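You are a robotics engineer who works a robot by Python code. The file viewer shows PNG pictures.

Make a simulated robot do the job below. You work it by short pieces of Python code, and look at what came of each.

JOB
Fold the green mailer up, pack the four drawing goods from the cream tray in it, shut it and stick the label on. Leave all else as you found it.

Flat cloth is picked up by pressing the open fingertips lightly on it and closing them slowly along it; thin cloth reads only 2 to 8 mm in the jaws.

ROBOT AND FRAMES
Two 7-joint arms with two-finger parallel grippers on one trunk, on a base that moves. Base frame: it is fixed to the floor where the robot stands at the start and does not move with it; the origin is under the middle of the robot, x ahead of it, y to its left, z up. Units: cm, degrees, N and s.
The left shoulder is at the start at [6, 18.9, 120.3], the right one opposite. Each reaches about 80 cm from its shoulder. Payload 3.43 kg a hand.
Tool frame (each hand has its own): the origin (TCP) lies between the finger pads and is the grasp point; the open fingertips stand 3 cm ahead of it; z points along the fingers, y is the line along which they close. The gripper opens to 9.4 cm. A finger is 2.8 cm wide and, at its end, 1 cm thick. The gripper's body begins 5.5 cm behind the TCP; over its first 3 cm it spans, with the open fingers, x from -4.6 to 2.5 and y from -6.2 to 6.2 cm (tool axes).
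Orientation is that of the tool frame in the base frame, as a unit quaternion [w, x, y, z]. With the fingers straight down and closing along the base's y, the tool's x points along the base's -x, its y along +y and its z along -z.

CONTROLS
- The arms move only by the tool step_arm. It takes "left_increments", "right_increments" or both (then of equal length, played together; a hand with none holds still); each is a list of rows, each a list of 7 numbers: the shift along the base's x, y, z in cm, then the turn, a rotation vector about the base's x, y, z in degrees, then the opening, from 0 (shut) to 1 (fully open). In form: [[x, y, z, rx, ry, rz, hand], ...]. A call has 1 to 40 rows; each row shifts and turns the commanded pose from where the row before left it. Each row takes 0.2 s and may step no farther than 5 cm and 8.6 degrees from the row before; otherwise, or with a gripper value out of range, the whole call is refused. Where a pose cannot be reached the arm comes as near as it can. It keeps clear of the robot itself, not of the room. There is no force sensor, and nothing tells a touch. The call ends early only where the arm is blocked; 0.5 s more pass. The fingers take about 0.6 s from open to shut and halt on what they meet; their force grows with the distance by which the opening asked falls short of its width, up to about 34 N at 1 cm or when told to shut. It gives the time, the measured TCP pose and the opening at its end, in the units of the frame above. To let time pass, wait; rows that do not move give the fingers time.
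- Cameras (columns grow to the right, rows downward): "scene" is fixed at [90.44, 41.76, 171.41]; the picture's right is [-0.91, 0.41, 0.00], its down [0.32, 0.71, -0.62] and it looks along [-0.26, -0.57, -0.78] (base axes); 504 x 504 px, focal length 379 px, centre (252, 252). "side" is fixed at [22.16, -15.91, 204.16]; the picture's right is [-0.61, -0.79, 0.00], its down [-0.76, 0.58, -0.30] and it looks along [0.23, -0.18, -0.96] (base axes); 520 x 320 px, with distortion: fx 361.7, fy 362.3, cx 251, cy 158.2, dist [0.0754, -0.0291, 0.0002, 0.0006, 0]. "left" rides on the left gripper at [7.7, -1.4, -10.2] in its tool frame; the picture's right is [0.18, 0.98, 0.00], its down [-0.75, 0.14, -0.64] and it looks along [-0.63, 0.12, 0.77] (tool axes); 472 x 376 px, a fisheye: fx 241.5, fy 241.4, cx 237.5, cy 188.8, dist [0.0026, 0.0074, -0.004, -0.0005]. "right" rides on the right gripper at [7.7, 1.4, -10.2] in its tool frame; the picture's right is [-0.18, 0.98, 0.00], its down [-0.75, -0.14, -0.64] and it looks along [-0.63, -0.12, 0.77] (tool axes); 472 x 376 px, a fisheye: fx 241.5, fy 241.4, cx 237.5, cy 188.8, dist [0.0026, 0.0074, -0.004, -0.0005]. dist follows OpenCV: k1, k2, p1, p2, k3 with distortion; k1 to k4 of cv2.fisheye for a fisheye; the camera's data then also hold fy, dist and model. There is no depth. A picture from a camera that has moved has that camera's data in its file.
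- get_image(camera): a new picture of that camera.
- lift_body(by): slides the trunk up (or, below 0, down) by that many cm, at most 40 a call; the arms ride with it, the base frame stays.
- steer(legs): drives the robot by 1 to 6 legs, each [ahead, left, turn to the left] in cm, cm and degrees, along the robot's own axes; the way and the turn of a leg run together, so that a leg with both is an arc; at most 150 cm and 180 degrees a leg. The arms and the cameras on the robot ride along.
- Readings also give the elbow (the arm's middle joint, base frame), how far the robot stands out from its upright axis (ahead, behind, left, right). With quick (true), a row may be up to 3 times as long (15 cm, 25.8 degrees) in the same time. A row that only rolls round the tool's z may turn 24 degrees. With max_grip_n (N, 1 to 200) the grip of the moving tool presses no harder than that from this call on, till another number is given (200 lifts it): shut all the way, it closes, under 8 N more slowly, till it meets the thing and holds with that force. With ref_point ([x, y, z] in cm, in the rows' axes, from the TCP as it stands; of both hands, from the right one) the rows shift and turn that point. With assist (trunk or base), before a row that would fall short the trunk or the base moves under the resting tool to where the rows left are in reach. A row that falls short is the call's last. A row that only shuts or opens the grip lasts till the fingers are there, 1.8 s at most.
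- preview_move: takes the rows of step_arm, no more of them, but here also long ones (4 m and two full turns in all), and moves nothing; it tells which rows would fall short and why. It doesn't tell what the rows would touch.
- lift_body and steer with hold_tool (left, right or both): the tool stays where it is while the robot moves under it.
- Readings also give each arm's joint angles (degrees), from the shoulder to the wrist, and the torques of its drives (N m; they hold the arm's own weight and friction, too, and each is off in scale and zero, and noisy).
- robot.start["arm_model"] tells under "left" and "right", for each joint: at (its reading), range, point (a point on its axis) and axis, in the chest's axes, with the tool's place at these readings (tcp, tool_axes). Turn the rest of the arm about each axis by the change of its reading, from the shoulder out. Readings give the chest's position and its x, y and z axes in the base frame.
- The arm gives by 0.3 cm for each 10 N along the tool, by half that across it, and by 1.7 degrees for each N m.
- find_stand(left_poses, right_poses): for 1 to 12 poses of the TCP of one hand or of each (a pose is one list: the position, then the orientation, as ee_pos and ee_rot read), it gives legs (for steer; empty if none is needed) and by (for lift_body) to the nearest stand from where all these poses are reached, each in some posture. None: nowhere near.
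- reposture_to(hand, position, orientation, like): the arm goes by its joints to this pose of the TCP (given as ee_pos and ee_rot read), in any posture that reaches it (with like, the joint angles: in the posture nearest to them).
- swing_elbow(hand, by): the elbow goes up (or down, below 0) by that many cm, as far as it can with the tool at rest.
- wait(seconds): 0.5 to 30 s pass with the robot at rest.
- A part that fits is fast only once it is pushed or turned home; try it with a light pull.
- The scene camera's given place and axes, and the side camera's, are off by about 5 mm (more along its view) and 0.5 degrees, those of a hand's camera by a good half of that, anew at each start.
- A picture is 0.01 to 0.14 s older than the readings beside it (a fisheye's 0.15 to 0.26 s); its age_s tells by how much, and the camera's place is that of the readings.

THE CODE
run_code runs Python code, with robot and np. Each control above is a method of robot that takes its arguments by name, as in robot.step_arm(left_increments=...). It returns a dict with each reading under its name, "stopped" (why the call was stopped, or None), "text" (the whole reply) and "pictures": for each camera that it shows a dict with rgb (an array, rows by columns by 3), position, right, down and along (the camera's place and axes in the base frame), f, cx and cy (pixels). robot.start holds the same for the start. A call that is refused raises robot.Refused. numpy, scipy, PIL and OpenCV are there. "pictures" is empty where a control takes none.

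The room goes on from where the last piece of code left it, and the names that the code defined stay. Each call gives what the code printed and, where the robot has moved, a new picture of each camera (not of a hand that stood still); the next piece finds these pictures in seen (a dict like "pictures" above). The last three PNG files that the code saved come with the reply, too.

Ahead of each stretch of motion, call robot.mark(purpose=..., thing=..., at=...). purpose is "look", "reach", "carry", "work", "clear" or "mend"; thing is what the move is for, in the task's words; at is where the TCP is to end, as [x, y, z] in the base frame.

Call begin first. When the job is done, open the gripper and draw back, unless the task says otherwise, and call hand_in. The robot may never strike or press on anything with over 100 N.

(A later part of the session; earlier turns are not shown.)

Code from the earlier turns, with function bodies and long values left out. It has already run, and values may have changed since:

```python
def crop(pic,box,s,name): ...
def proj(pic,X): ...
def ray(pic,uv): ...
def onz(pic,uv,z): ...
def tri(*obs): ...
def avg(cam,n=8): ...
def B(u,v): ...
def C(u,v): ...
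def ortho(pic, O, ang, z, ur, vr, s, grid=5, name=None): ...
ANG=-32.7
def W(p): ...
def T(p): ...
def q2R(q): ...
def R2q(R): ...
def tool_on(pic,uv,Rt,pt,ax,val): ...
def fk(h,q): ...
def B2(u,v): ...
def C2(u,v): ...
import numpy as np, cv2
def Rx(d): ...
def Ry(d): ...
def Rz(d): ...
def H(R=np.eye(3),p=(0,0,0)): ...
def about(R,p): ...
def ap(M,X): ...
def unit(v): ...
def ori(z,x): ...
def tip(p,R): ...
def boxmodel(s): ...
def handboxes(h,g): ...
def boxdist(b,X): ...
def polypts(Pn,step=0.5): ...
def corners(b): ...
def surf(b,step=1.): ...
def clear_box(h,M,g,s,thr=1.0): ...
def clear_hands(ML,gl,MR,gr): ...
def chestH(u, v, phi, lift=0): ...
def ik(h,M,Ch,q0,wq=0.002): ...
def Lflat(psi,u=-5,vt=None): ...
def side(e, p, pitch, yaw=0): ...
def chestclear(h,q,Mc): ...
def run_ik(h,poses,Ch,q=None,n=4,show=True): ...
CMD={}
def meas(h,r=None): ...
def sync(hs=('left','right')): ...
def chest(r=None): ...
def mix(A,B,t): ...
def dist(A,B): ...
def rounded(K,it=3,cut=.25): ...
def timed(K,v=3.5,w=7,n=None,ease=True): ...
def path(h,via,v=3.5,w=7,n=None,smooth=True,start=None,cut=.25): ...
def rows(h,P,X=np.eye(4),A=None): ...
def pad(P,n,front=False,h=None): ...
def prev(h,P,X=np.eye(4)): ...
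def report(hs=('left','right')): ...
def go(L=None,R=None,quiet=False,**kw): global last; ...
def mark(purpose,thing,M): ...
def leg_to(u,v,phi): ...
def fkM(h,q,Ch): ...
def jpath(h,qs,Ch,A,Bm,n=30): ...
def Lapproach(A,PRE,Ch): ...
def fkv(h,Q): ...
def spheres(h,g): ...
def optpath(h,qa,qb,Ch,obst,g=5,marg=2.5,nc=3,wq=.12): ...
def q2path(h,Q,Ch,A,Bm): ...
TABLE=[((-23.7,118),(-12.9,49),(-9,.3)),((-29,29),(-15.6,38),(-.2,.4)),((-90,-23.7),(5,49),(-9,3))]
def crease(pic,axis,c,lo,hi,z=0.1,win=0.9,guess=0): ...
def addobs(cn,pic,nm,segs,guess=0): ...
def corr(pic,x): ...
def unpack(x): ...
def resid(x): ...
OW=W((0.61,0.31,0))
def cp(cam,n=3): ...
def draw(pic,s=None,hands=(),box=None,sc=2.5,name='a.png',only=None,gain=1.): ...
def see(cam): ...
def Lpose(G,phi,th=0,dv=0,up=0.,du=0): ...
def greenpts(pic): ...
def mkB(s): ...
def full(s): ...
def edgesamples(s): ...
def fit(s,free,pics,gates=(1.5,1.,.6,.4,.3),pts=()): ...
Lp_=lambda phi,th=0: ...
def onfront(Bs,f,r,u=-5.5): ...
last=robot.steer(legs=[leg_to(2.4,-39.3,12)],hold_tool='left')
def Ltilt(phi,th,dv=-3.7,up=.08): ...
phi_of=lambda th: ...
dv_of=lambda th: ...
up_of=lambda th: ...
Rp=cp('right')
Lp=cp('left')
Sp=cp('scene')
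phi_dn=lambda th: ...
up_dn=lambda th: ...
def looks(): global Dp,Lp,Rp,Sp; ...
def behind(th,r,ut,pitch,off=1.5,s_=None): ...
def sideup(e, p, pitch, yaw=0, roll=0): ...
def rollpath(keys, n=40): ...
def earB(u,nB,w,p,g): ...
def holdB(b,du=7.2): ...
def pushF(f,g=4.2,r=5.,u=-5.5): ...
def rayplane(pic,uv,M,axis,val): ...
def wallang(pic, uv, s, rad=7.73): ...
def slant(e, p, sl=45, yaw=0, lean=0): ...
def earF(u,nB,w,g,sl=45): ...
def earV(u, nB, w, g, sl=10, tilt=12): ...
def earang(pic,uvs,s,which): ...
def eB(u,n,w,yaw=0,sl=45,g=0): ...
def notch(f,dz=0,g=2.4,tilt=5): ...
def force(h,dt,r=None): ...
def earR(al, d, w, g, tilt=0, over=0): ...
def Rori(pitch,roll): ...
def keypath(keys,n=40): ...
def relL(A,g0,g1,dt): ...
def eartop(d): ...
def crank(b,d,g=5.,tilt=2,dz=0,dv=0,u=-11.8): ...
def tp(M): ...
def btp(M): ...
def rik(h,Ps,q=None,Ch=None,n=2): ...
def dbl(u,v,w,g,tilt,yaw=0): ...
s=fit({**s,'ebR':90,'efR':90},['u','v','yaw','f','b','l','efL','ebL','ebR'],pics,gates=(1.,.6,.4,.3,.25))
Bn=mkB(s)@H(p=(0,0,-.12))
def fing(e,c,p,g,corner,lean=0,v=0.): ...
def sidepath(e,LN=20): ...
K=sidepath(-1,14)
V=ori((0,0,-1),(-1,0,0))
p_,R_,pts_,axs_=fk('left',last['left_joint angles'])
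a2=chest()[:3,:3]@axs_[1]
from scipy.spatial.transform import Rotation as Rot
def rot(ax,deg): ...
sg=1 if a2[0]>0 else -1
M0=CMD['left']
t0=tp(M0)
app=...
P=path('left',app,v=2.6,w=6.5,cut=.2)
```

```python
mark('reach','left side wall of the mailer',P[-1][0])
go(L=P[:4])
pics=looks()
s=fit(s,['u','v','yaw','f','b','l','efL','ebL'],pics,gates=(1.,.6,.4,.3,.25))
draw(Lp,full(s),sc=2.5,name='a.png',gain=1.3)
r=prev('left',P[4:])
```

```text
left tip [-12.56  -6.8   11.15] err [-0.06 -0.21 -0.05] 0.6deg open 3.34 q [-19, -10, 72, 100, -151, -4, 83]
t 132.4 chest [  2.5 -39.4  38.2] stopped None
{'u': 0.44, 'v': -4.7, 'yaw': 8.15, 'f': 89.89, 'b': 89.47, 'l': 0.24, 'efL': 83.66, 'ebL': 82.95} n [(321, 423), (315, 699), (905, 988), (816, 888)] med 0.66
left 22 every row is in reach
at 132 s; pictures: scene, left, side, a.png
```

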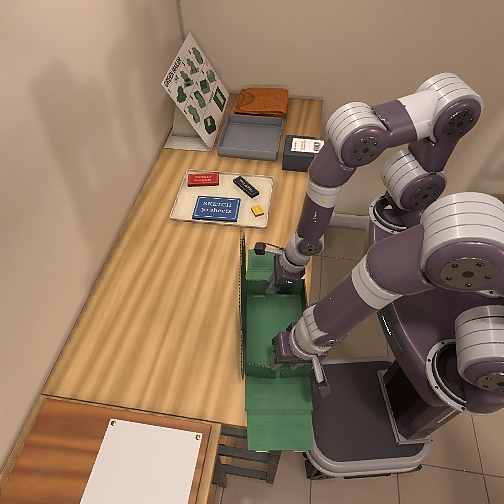

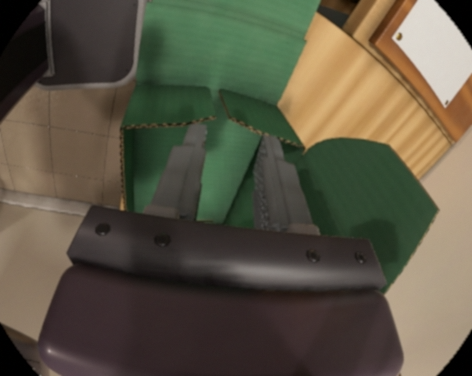

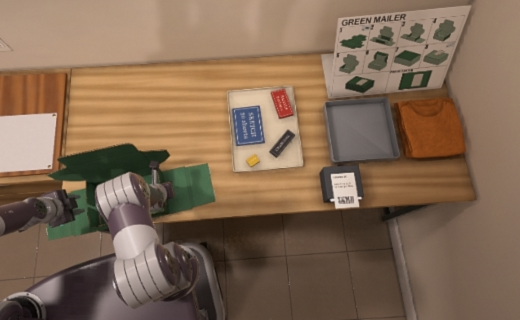

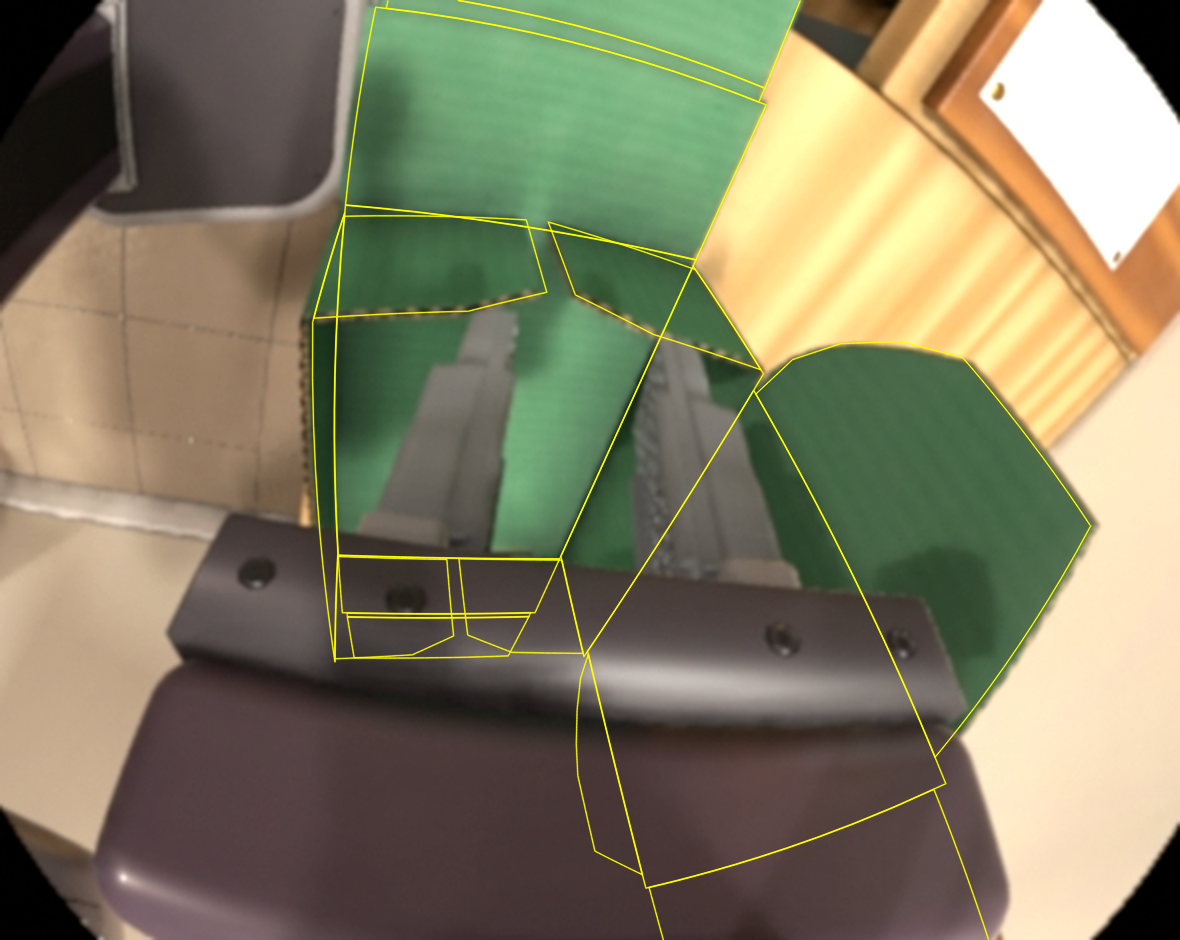

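```python
go(L=P[4:])
pics=looks()
s=fit(s,['u','v','yaw','f','b','l','efL','ebL','oL'],pics,gates=(1.,.6,.4,.3,.25))
draw(Lp,full(s),sc=2.5,name='a.png',gain=1.3)
Bn=mkB(s)@H(p=(0,0,-.12)); print(btp(meas('left')))
for ln in (0,14,25,32):
    K=sidepath(-1,ln); P2=path('left',K[1:],v=2.,w=5,cut=.15); print(ln); r=prev('left',P2)
```

```text
left tip [-24.74  -8.18  -2.94] err [-0.05 -0.08 -0.05] 0.4deg open 0.0 q [37, 91, 16, 61, -133, -78, 100]
t 138.1 chest [  2.5 -39.4  39.3] stopped None
{'u': 0.2, 'v': -4.66, 'yaw': 8.21, 'f': 90.8, 'b': 89.93, 'l': -0.03, 'efL': 79.83, 'ebL': 79.89, 'oL': 2.45} n [(363, 447), (345, 741), (905, 1007), (556, 689)] med 0.61
[-25.19   0.08  -2.94]
0
left 24 left hand would fall short: row 19, 20 (row 19: joint 7 at its end (1 is at the shoulder); short by 0.5 cm and 3.0 degrees; another posture of the arm reaches the last pose; with assist the robot looks for a place from which the rows are in reach)
14
left 24 every row is in reach
25
left 24 every row is in reach
32
left 25 every row is in reach
at 138 s; pictures: scene, left, side, a.png
```

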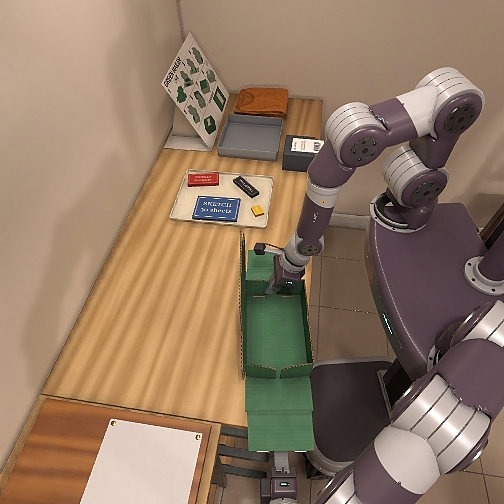

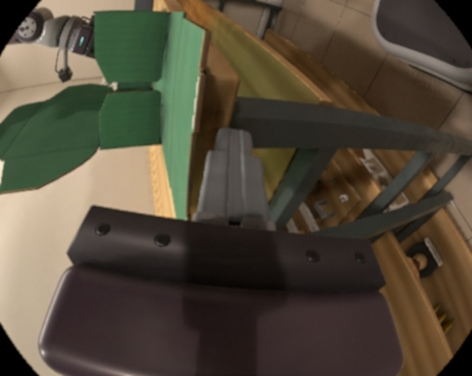

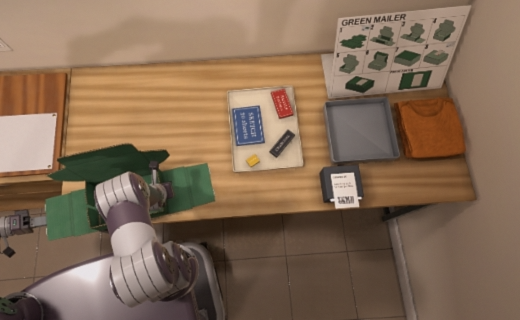

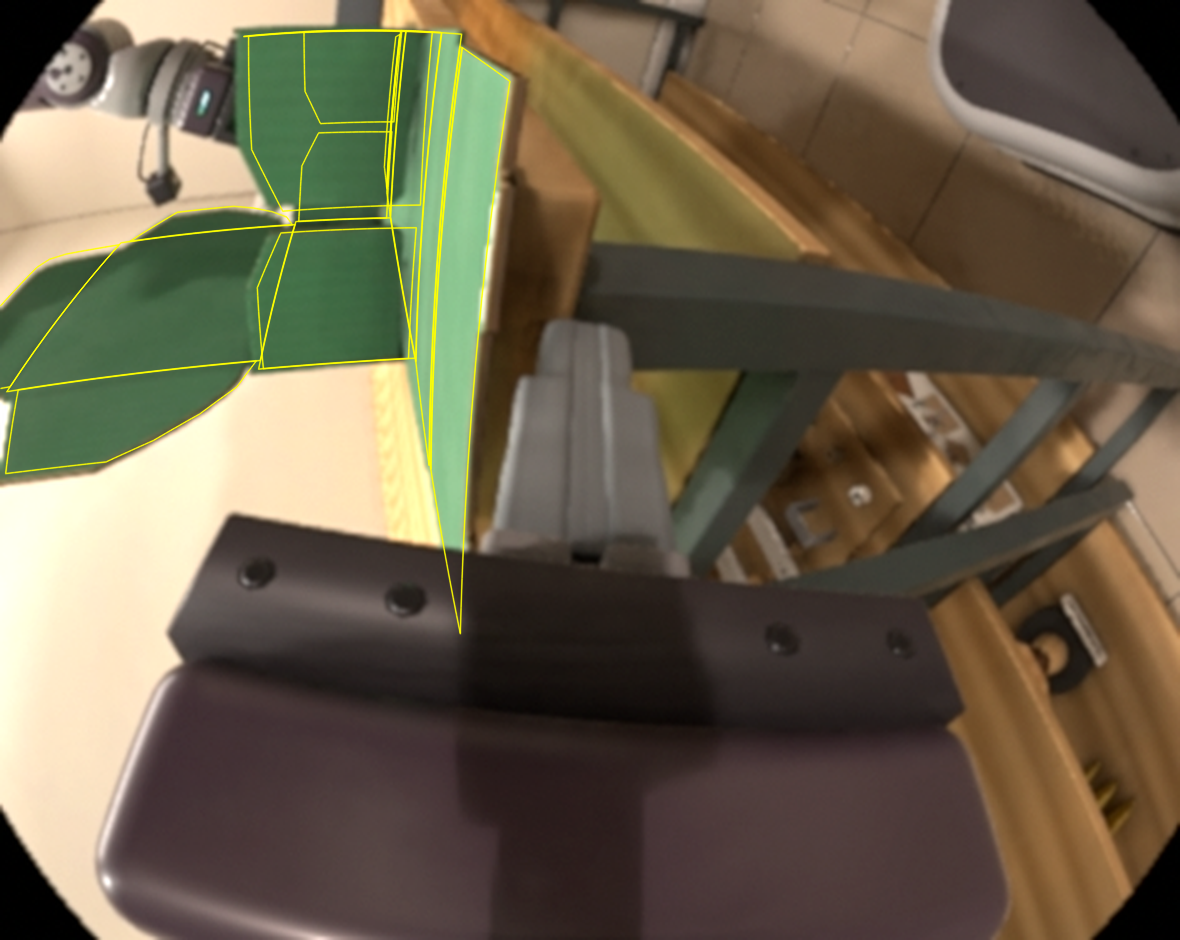

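```python
Bn=mkB({**s,'u':.4})@H(p=(0,0,-.12))
K=sidepath(-1,20); P2=path('left',K[1:5],v=1.7,w=5,cut=.15)
print(len(P2),[tp(p).tolist() for p in P2[:4]])
mark('work','left side wall of the mailer',K[7][0])
go(L=P2)
pics=looks()
s=fit({**s,'oL':42,'efL':86,'ebL':86},['u','v','yaw','roll','w','f','b','efL','ebL','oL','rL'],pics,gates=(1.5,1.,.6,.4,.3))
draw(Lp,full(s),sc=2.5,name='a.png',gain=1.3); draw(Sp,full(s),box=(220,200,360,480),sc=4,name='b.png')
```

```text
9 [[-24.77, -8.19, -2.09], [-24.81, -8.29, -0.49], [-24.55, -8.26, 1.08], [-24.21, -8.21, 2.61]]
left tip [-20.96  -7.8    8.61] err [-0.02 -0.17  0.13] 0.4deg open 0.0 q [31, 53, 28, 96, -122, -59, 87]
t 140.3 chest [  2.6 -39.4  39.3] stopped None
{'u': 0.17, 'v': -4.65, 'yaw': 8.38, 'roll': -0.43, 'w': 0.25, 'f': 91.17, 'b': 89.53, 'efL': 93.24, 'ebL': 93.0, 'oL': 40.58, 'rL': 15.43} n [(397, 474), (458, 790), (909, 976), (760, 1068)] med 0.72
at 140 s; pictures: scene, left, side, a.png, b.png
```

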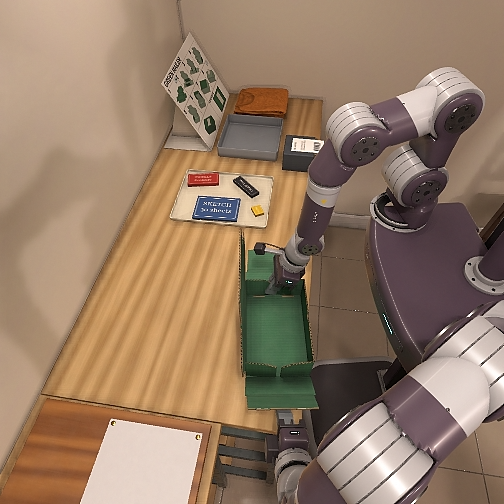

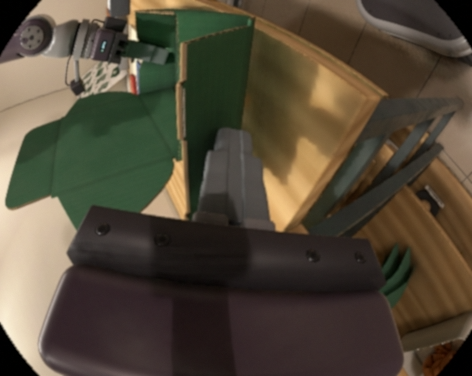

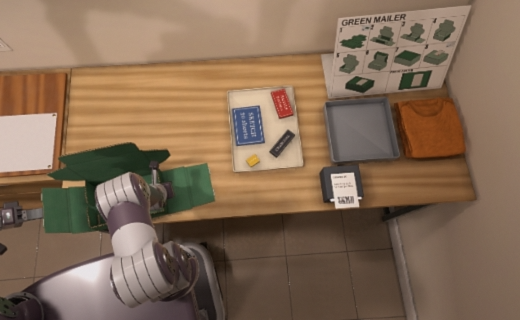

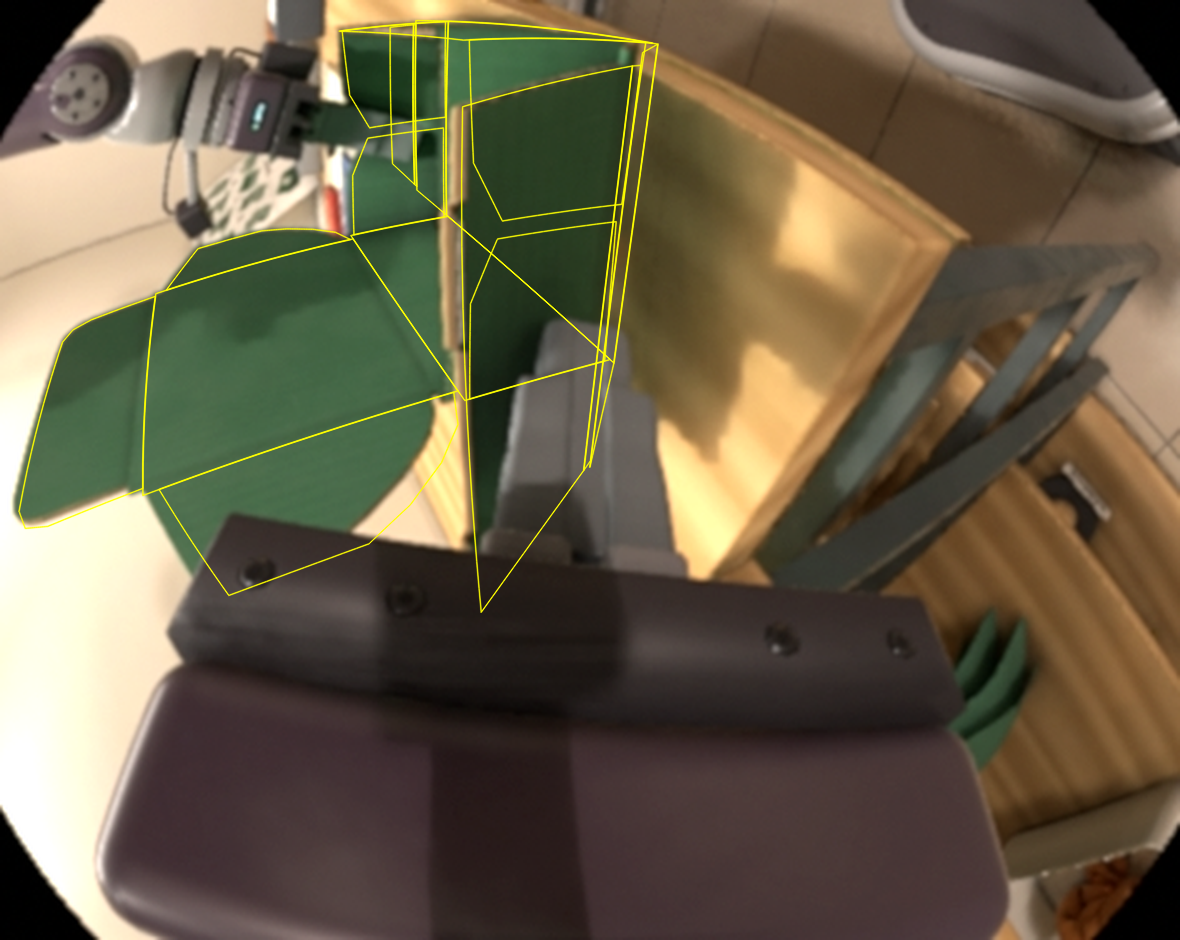

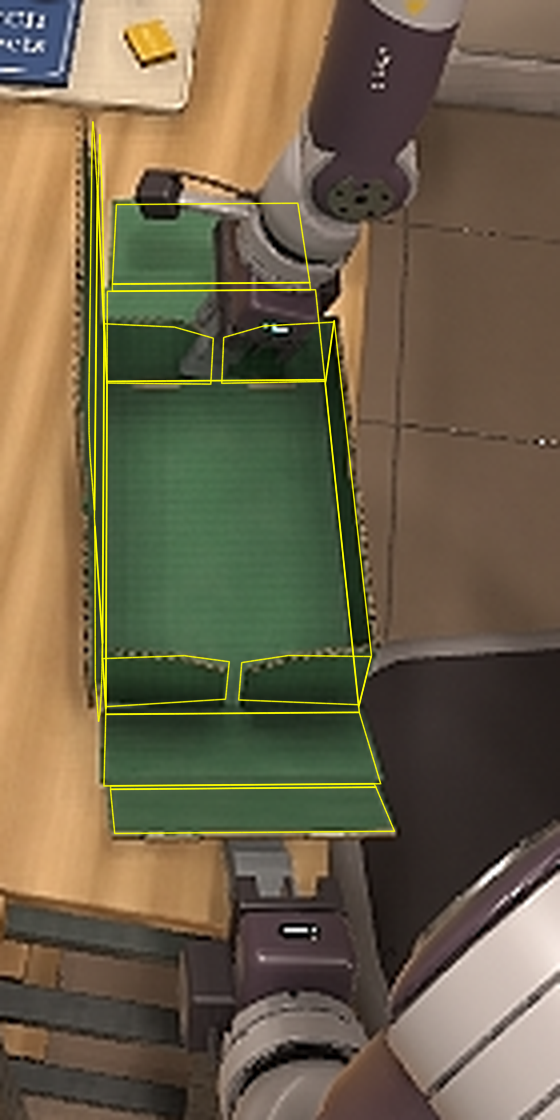

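```python
P2=path('left',K[5:9],v=1.7,w=5,cut=.15)
r=prev('left',P2)
go(L=P2)
pics=looks()
s=fit({**s,'oL':85,'rL':15,'iL':15,'efL':90,'ebL':90,'roll':0,'w':0},['u','v','yaw','roll','w','f','b','oL','rL','iL'],pics,gates=(1.5,1.,.6,.4,.3))
draw(Lp,full(s),sc=2.5,name='a.png',gain=1.3); draw(Sp,None,box=(220,200,360,480),sc=4,name='b.png'); draw(Rp,full(s),sc=2.5,name='c.png',gain=1.3)
```

```text
left 11 every row is in reach
left tip [-10.35  -6.28  13.05] err [ 0.08 -0.19  0.09] 0.3deg open 0.38 q [-16, 3, 56, 115, -34, -20, 44]
t 143.0 chest [  2.5 -39.4  39.7] stopped None
{'u': 0.36, 'v': -4.49, 'yaw': 7.39, 'roll': -0.06, 'w': 0.3, 'f': 90.69, 'b': 89.81, 'oL': 91.09, 'rL': 25.48, 'iL': 3.27} n [(326, 437), (348, 655), (893, 1081), (1068, 1491)] med 0.63
at 143 s; pictures: scene, left, side, a.png, b.png, c.png
```

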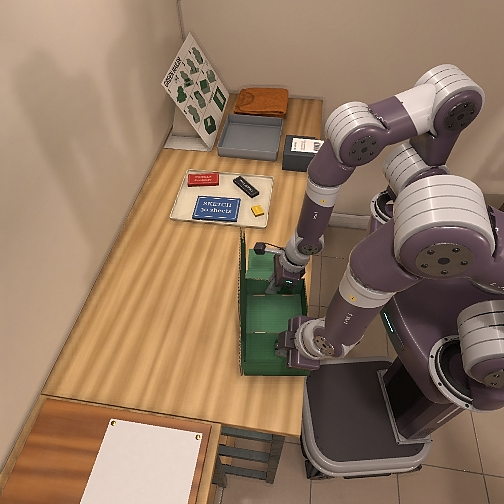

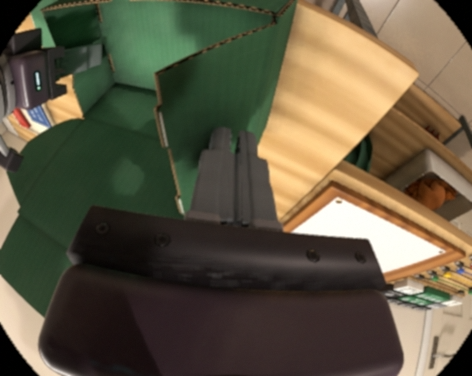

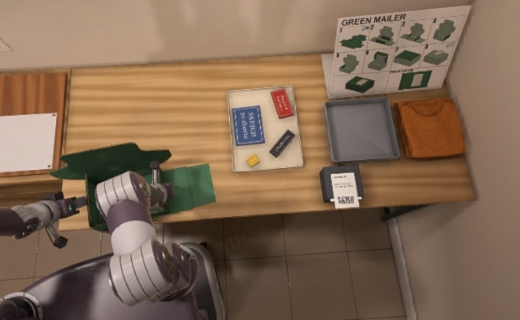

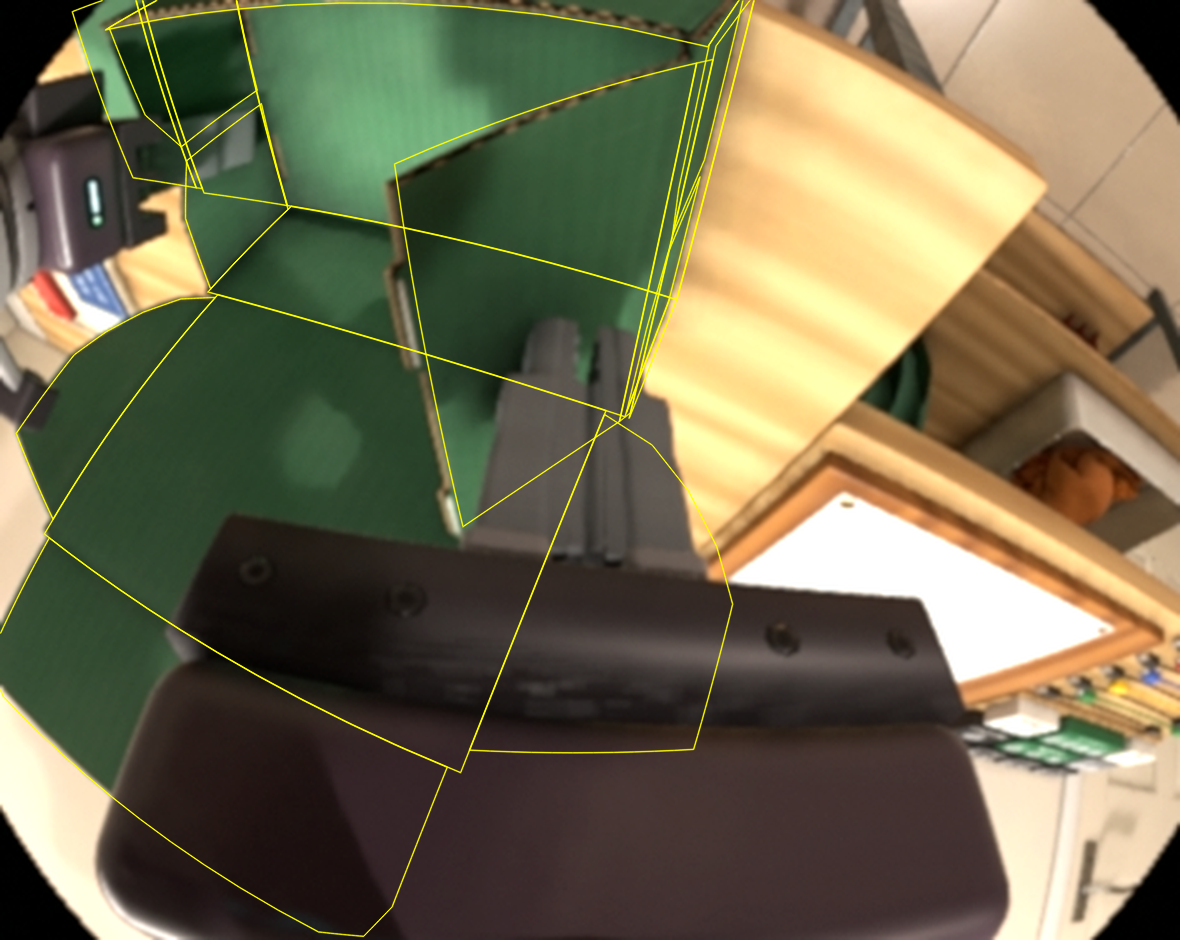

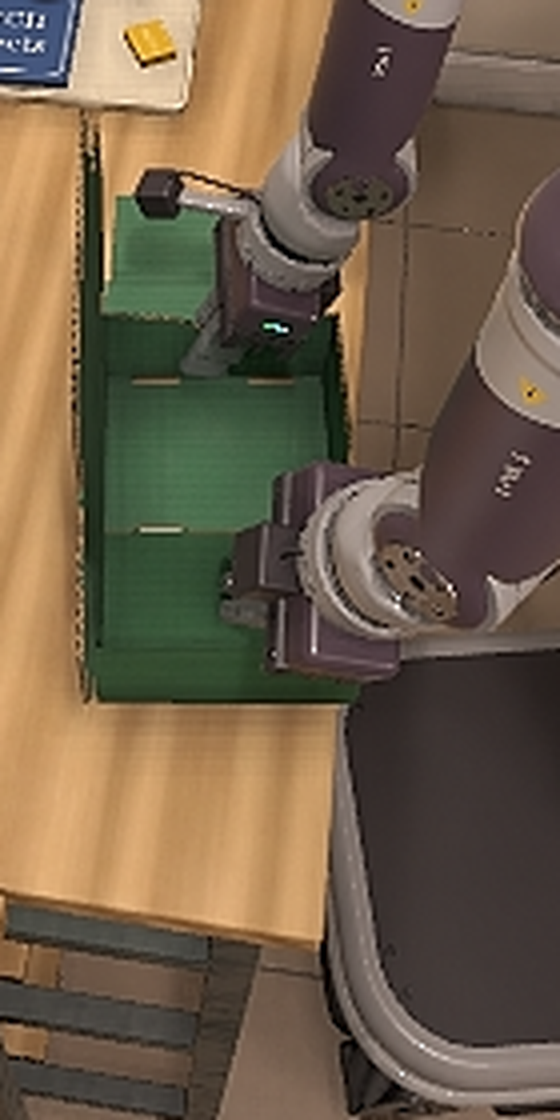

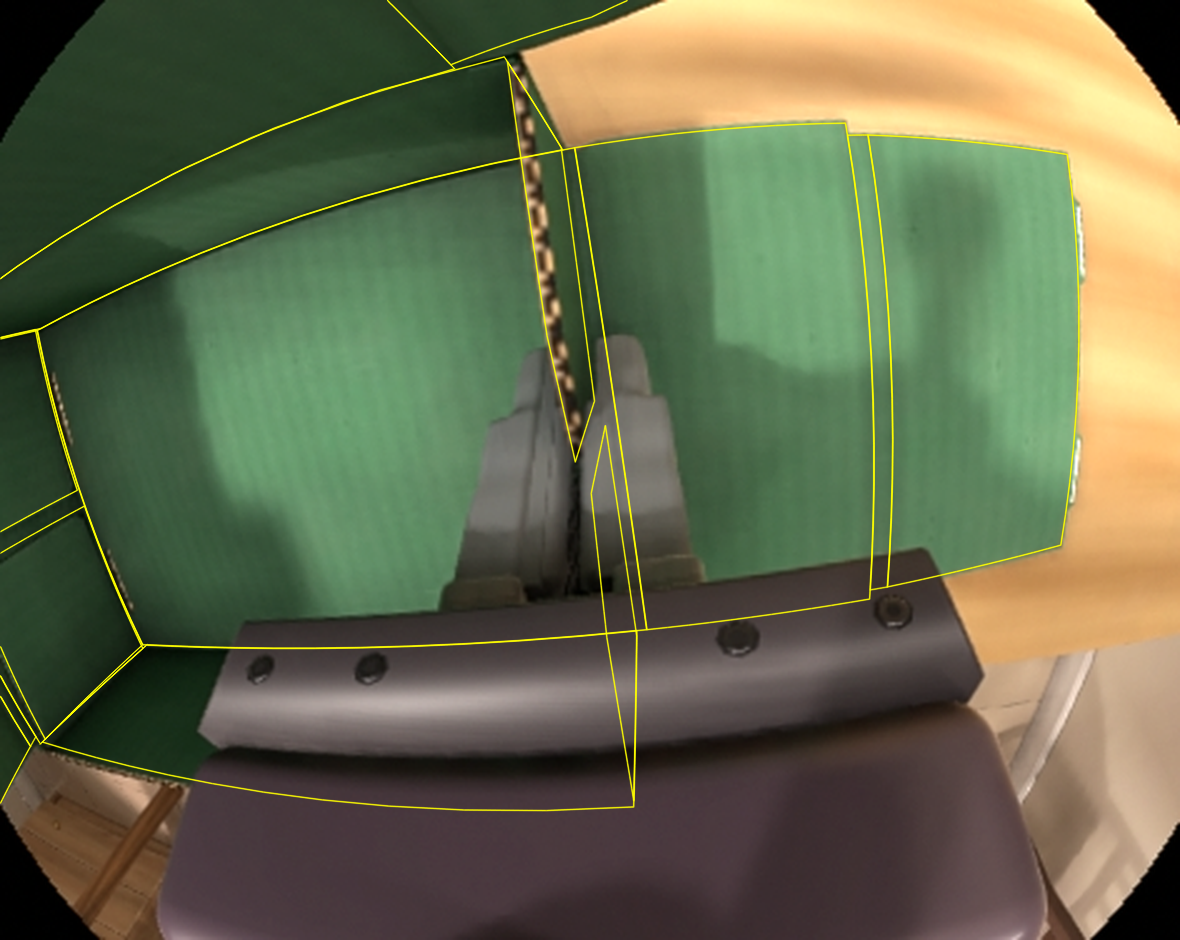

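```python
Bn=mkB({**s,'w':0,'roll':0})@H(p=(0,0,-.12))
K=sidepath(-1,20)
for k in K[9:]: print(btp(k),round(k[1]*9.4,1))
P2=path('left',K[9:13],v=1.0,w=4,cut=.15)
r=prev('left',P2)
go(L=P2)
pics=looks()
s=fit({**s,'oL':90,'rL':60,'iL':40,'roll':0,'w':0},['u','v','yaw','roll','w','f','b','oL','rL','iL'],pics,gates=(1.5,1.,.6,.4,.3))
draw(Lp,full(s),sc=2.5,name='a.png',gain=1.3,only=['oL','rL','iL','front','back']); draw(Sp,None,box=(220,200,360,480),sc=4,name='b.png'); draw(Rp,None,box=(0,60,200,376),sc=3.5,name='c.png',gain=1.5)
```

```text
[-10.62   0.09  12.14] 3.0
[-10.48  -0.    11.  ] 5.0
[-10.06  -0.     9.3 ] 5.4
[-9.49 -0.    7.55] 5.2
[-9.7 -0.   6.1] 4.8
[-10.16  -0.     4.85] 3.9
[-10.81   0.     3.88] 2.6
[-11.4   -0.     3.52] 1.4
left 9 every row is in reach
left tip [-9.12 -5.81  7.7 ] err [-0.07 -0.11  0.15] 0.2deg open 5.25 q [-33, 9, 65, 99, 40, -15, -12]
t 145.1 chest [  2.7 -39.3  39.8] stopped None
{'u': 0.38, 'v': -4.18, 'yaw': 6.17, 'roll': 0.2, 'w': 0.07, 'f': 87.41, 'b': 89.79, 'oL': 89.7, 'rL': 118.81, 'iL': -18.52} n [(318, 401), (341, 642), (1077, 1151), (1043, 1363)] med 0.64
at 145 s; pictures: scene, left, side, a.png, b.png, c.png
```

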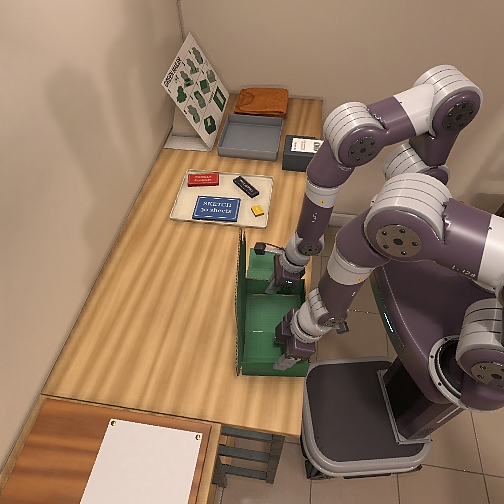

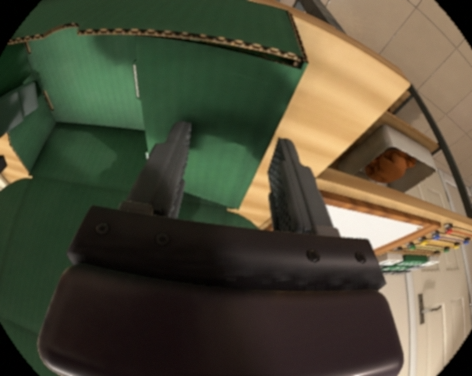

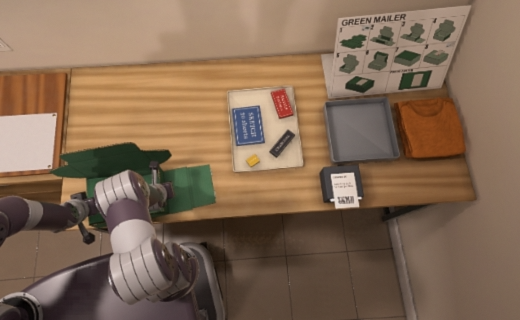

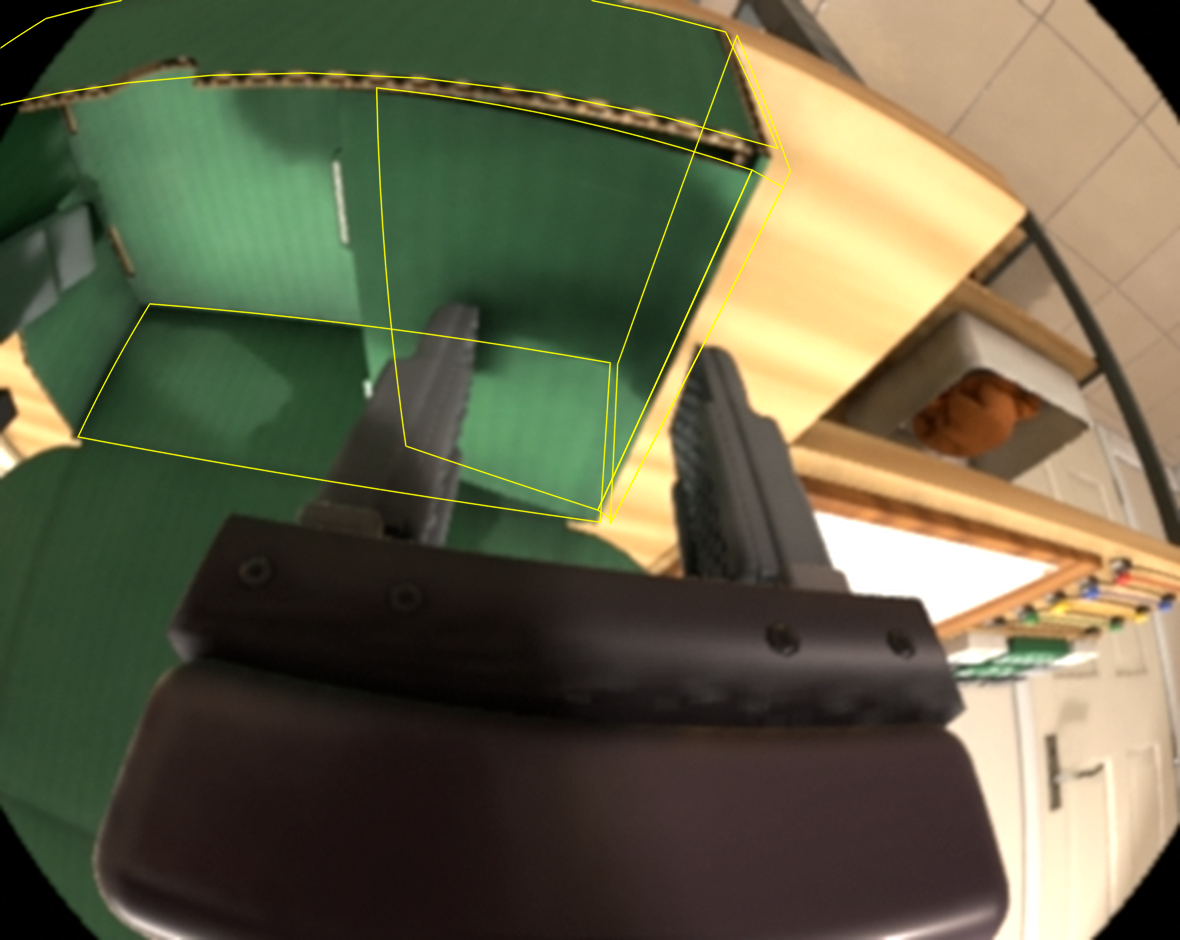

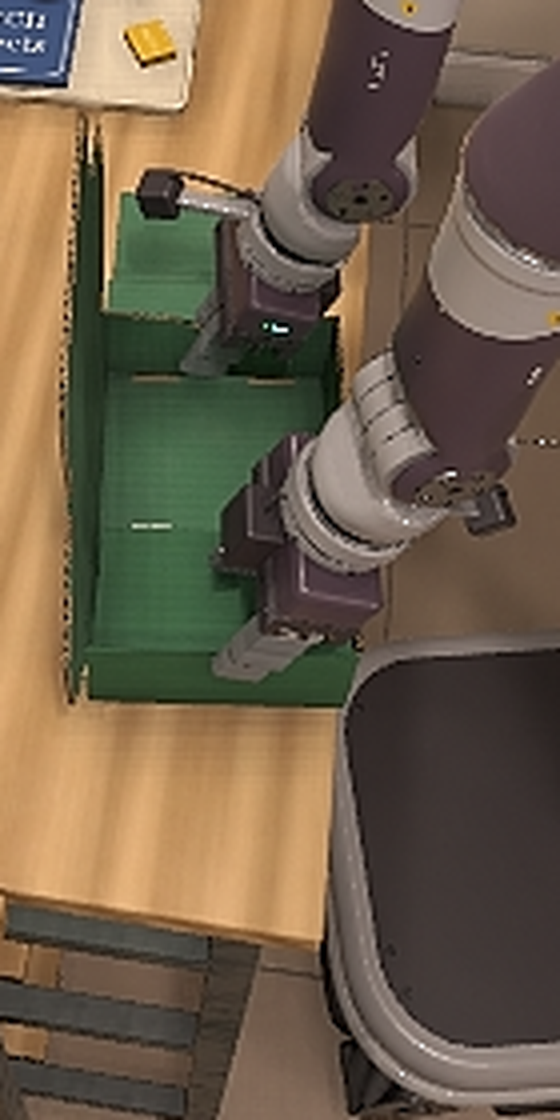

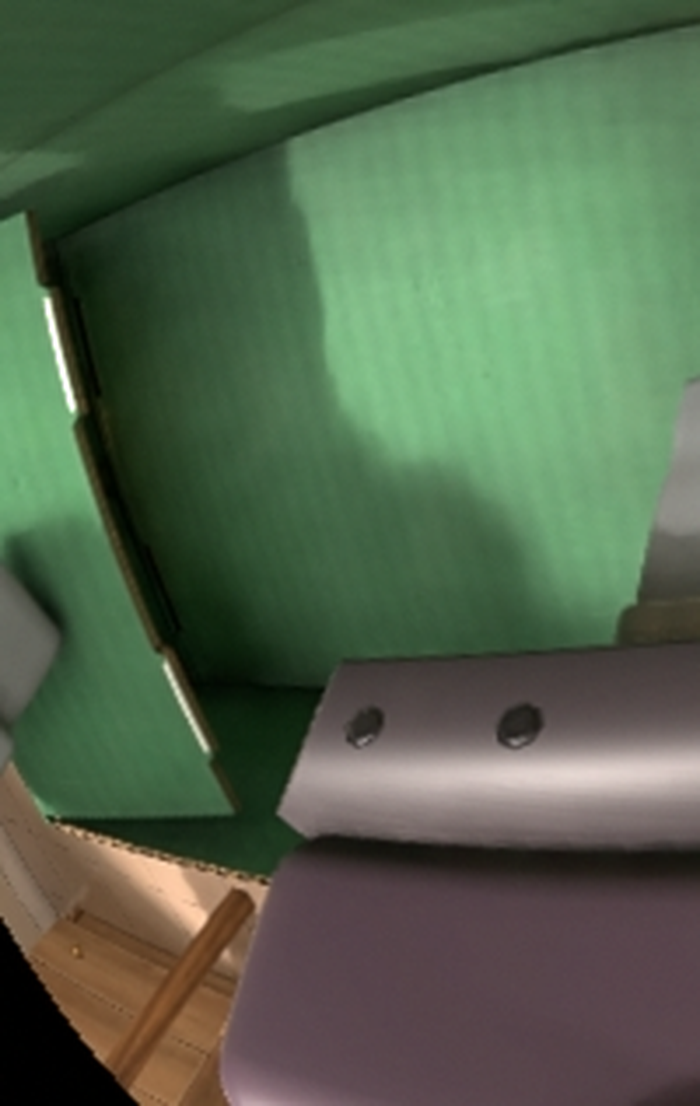

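```python
Bn=mkB({**s,'u':.45,'w':0,'roll':0})@H(p=(0,0,-.12))
K=sidepath(-1,20)
P2=path('left',K[13:16],v=.8,w=4,cut=.15)
r=prev('left',P2)
go(L=P2)
pics=looks()
s=fit({**s,'oL':90,'rL':90,'iL':65,'roll':0,'w':0,'f':89},['u','v','yaw','roll','w','f','b','oL','rL','iL'],pics,gates=(1.5,1.,.6,.4,.3))
draw(Lp,None,sc=2.5,name='a.png',gain=1.5); draw(Sp,None,box=(220,200,360,480),sc=4,name='b.png'); draw(Rp,None,box=(0,60,200,376),sc=3.5,name='c.png',gain=1.5)
```

```text
left 7 every row is in reach
STOPPED t: 147.2
left_ee_pos: [69.81, 11.36, 88.72]
left_ee_rot: [0.17, 0.229, 0.958, -0.037]
left_opening: 2.72
left_joint angles: [-30.5, 11.4, 68.6, 94.4, 34.9, -15.1, -10.8]
left_joint torques: [0.92, -6.89, -7.13, -0.32, 0.16, -0.04, -0.02]
left_elbow: [59.85, 19.53, 134.53]
right_ee_pos: [61.25, -8.82, 85.2]
right_ee_rot: [0.043, 0.961, -0.206, 0.179]
right_opening: 0.67
right_joint angles: [-8.1, 0.8, 92.4, 83.3, -164.6, 17.8, -4.2]
right_joint torques: [0.87, -7.13, -9.56, -2.64, 0.01, 0.26, -0.13]
right_elbow: [49.67, -4.66, 131.36]
left joints allow a turn about the tool's z of: [180.0, -230.0]
trunk travel left (down, up): [-77.0, 22.0]
robot x, y, heading: [35.27, 19.14, -21.2]
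stands out: [39.8, 25.7, 27.8, 26.3]
chest position: [35.38, 18.95, 119.74]
chest axes: [[0.9337, -0.3582, -0.0005], [0.3582, 0.9337, 0.0002], [0.0003, -0.0004, 1.0]]
stopped in row 7 (left hand): the arm was 
left tip [-9.81 -5.34  5.85] err [0.5  0.   1.97] 0.5deg open 2.72 q [-30, 11, 69, 94, 35, -15, -11]
right tip [11.78 -1.59  2.35] err [-0.01  0.24 -0.  ] 0.6deg open 0.67 q [-8, 1, 92, 83, -165, 18, -4]
t 147.2 chest [  2.5 -39.4  39.7] stopped stopped in row 7 (left hand): the arm was blocked; the commanded pose is now the measured one
Traceback (most recent call last):
  File "code94", line 5, in <module>
    go(L=P2)
    ~~^^^^^^
RuntimeError: stopped
at 147 s; pictures: scene, left, side
```

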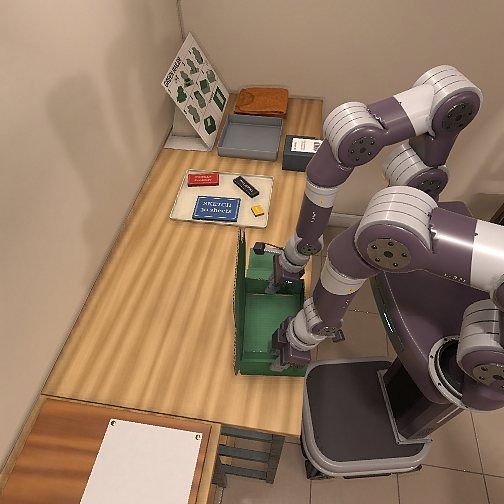

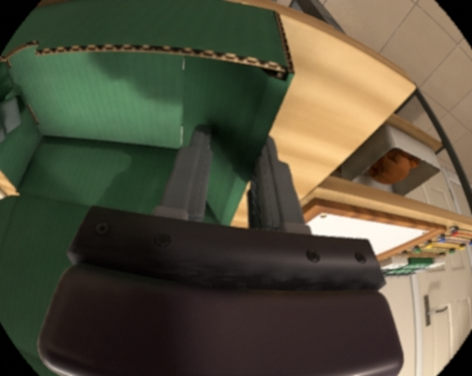

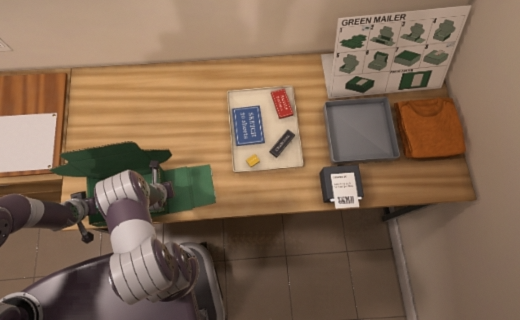

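```python
sync()
print(last['text'][-500:])
pics=looks()
s2=fit({**s,'oL':90,'rL':90,'iL':40,'roll':0,'w':0,'f':89},['u','v','yaw','roll','w','f','b','oL','rL','iL'],pics,gates=(1.5,1.,.6,.4,.3))
draw(Lp,None,box=(120,0,360,260),sc=4.5,name='a.png',gain=1.9); draw(Sp,None,box=(220,290,330,390),sc=9,name='b.png',gain=1.3); draw(Rp,None,box=(0,60,200,376),sc=3.5,name='c.png',gain=1.7)
print(btp(meas('left')))
```

```text
ques: [0.87, -7.13, -9.56, -2.64, 0.01, 0.26, -0.13]
right_elbow: [49.67, -4.66, 131.36]
left joints allow a turn about the tool's z of: [180.0, -230.0]
trunk travel left (down, up): [-77.0, 22.0]
robot x, y, heading: [35.27, 19.14, -21.2]
stands out: [39.8, 25.7, 27.8, 26.3]
chest position: [35.38, 18.95, 119.74]
chest axes: [[0.9337, -0.3582, -0.0005], [0.3582, 0.9337, 0.0002], [0.0003, -0.0004, 1.0]]
stopped in row 7 (left hand): the arm was blocked; the commanded pose is now the measured one
{'u': 0.38, 'v': -3.96, 'yaw': 5.34, 'roll': 0.42, 'w': 0.02, 'f': 88.25, 'b': 89.72, 'oL': 92.11, 'rL': 100.12, 'iL': 28.8} n [(323, 431), (312, 639), (876, 967), (1014, 1225)] med 0.79
[-10.33  -0.05   5.85]
at 147 s; pictures: a.png, b.png, c.png
```

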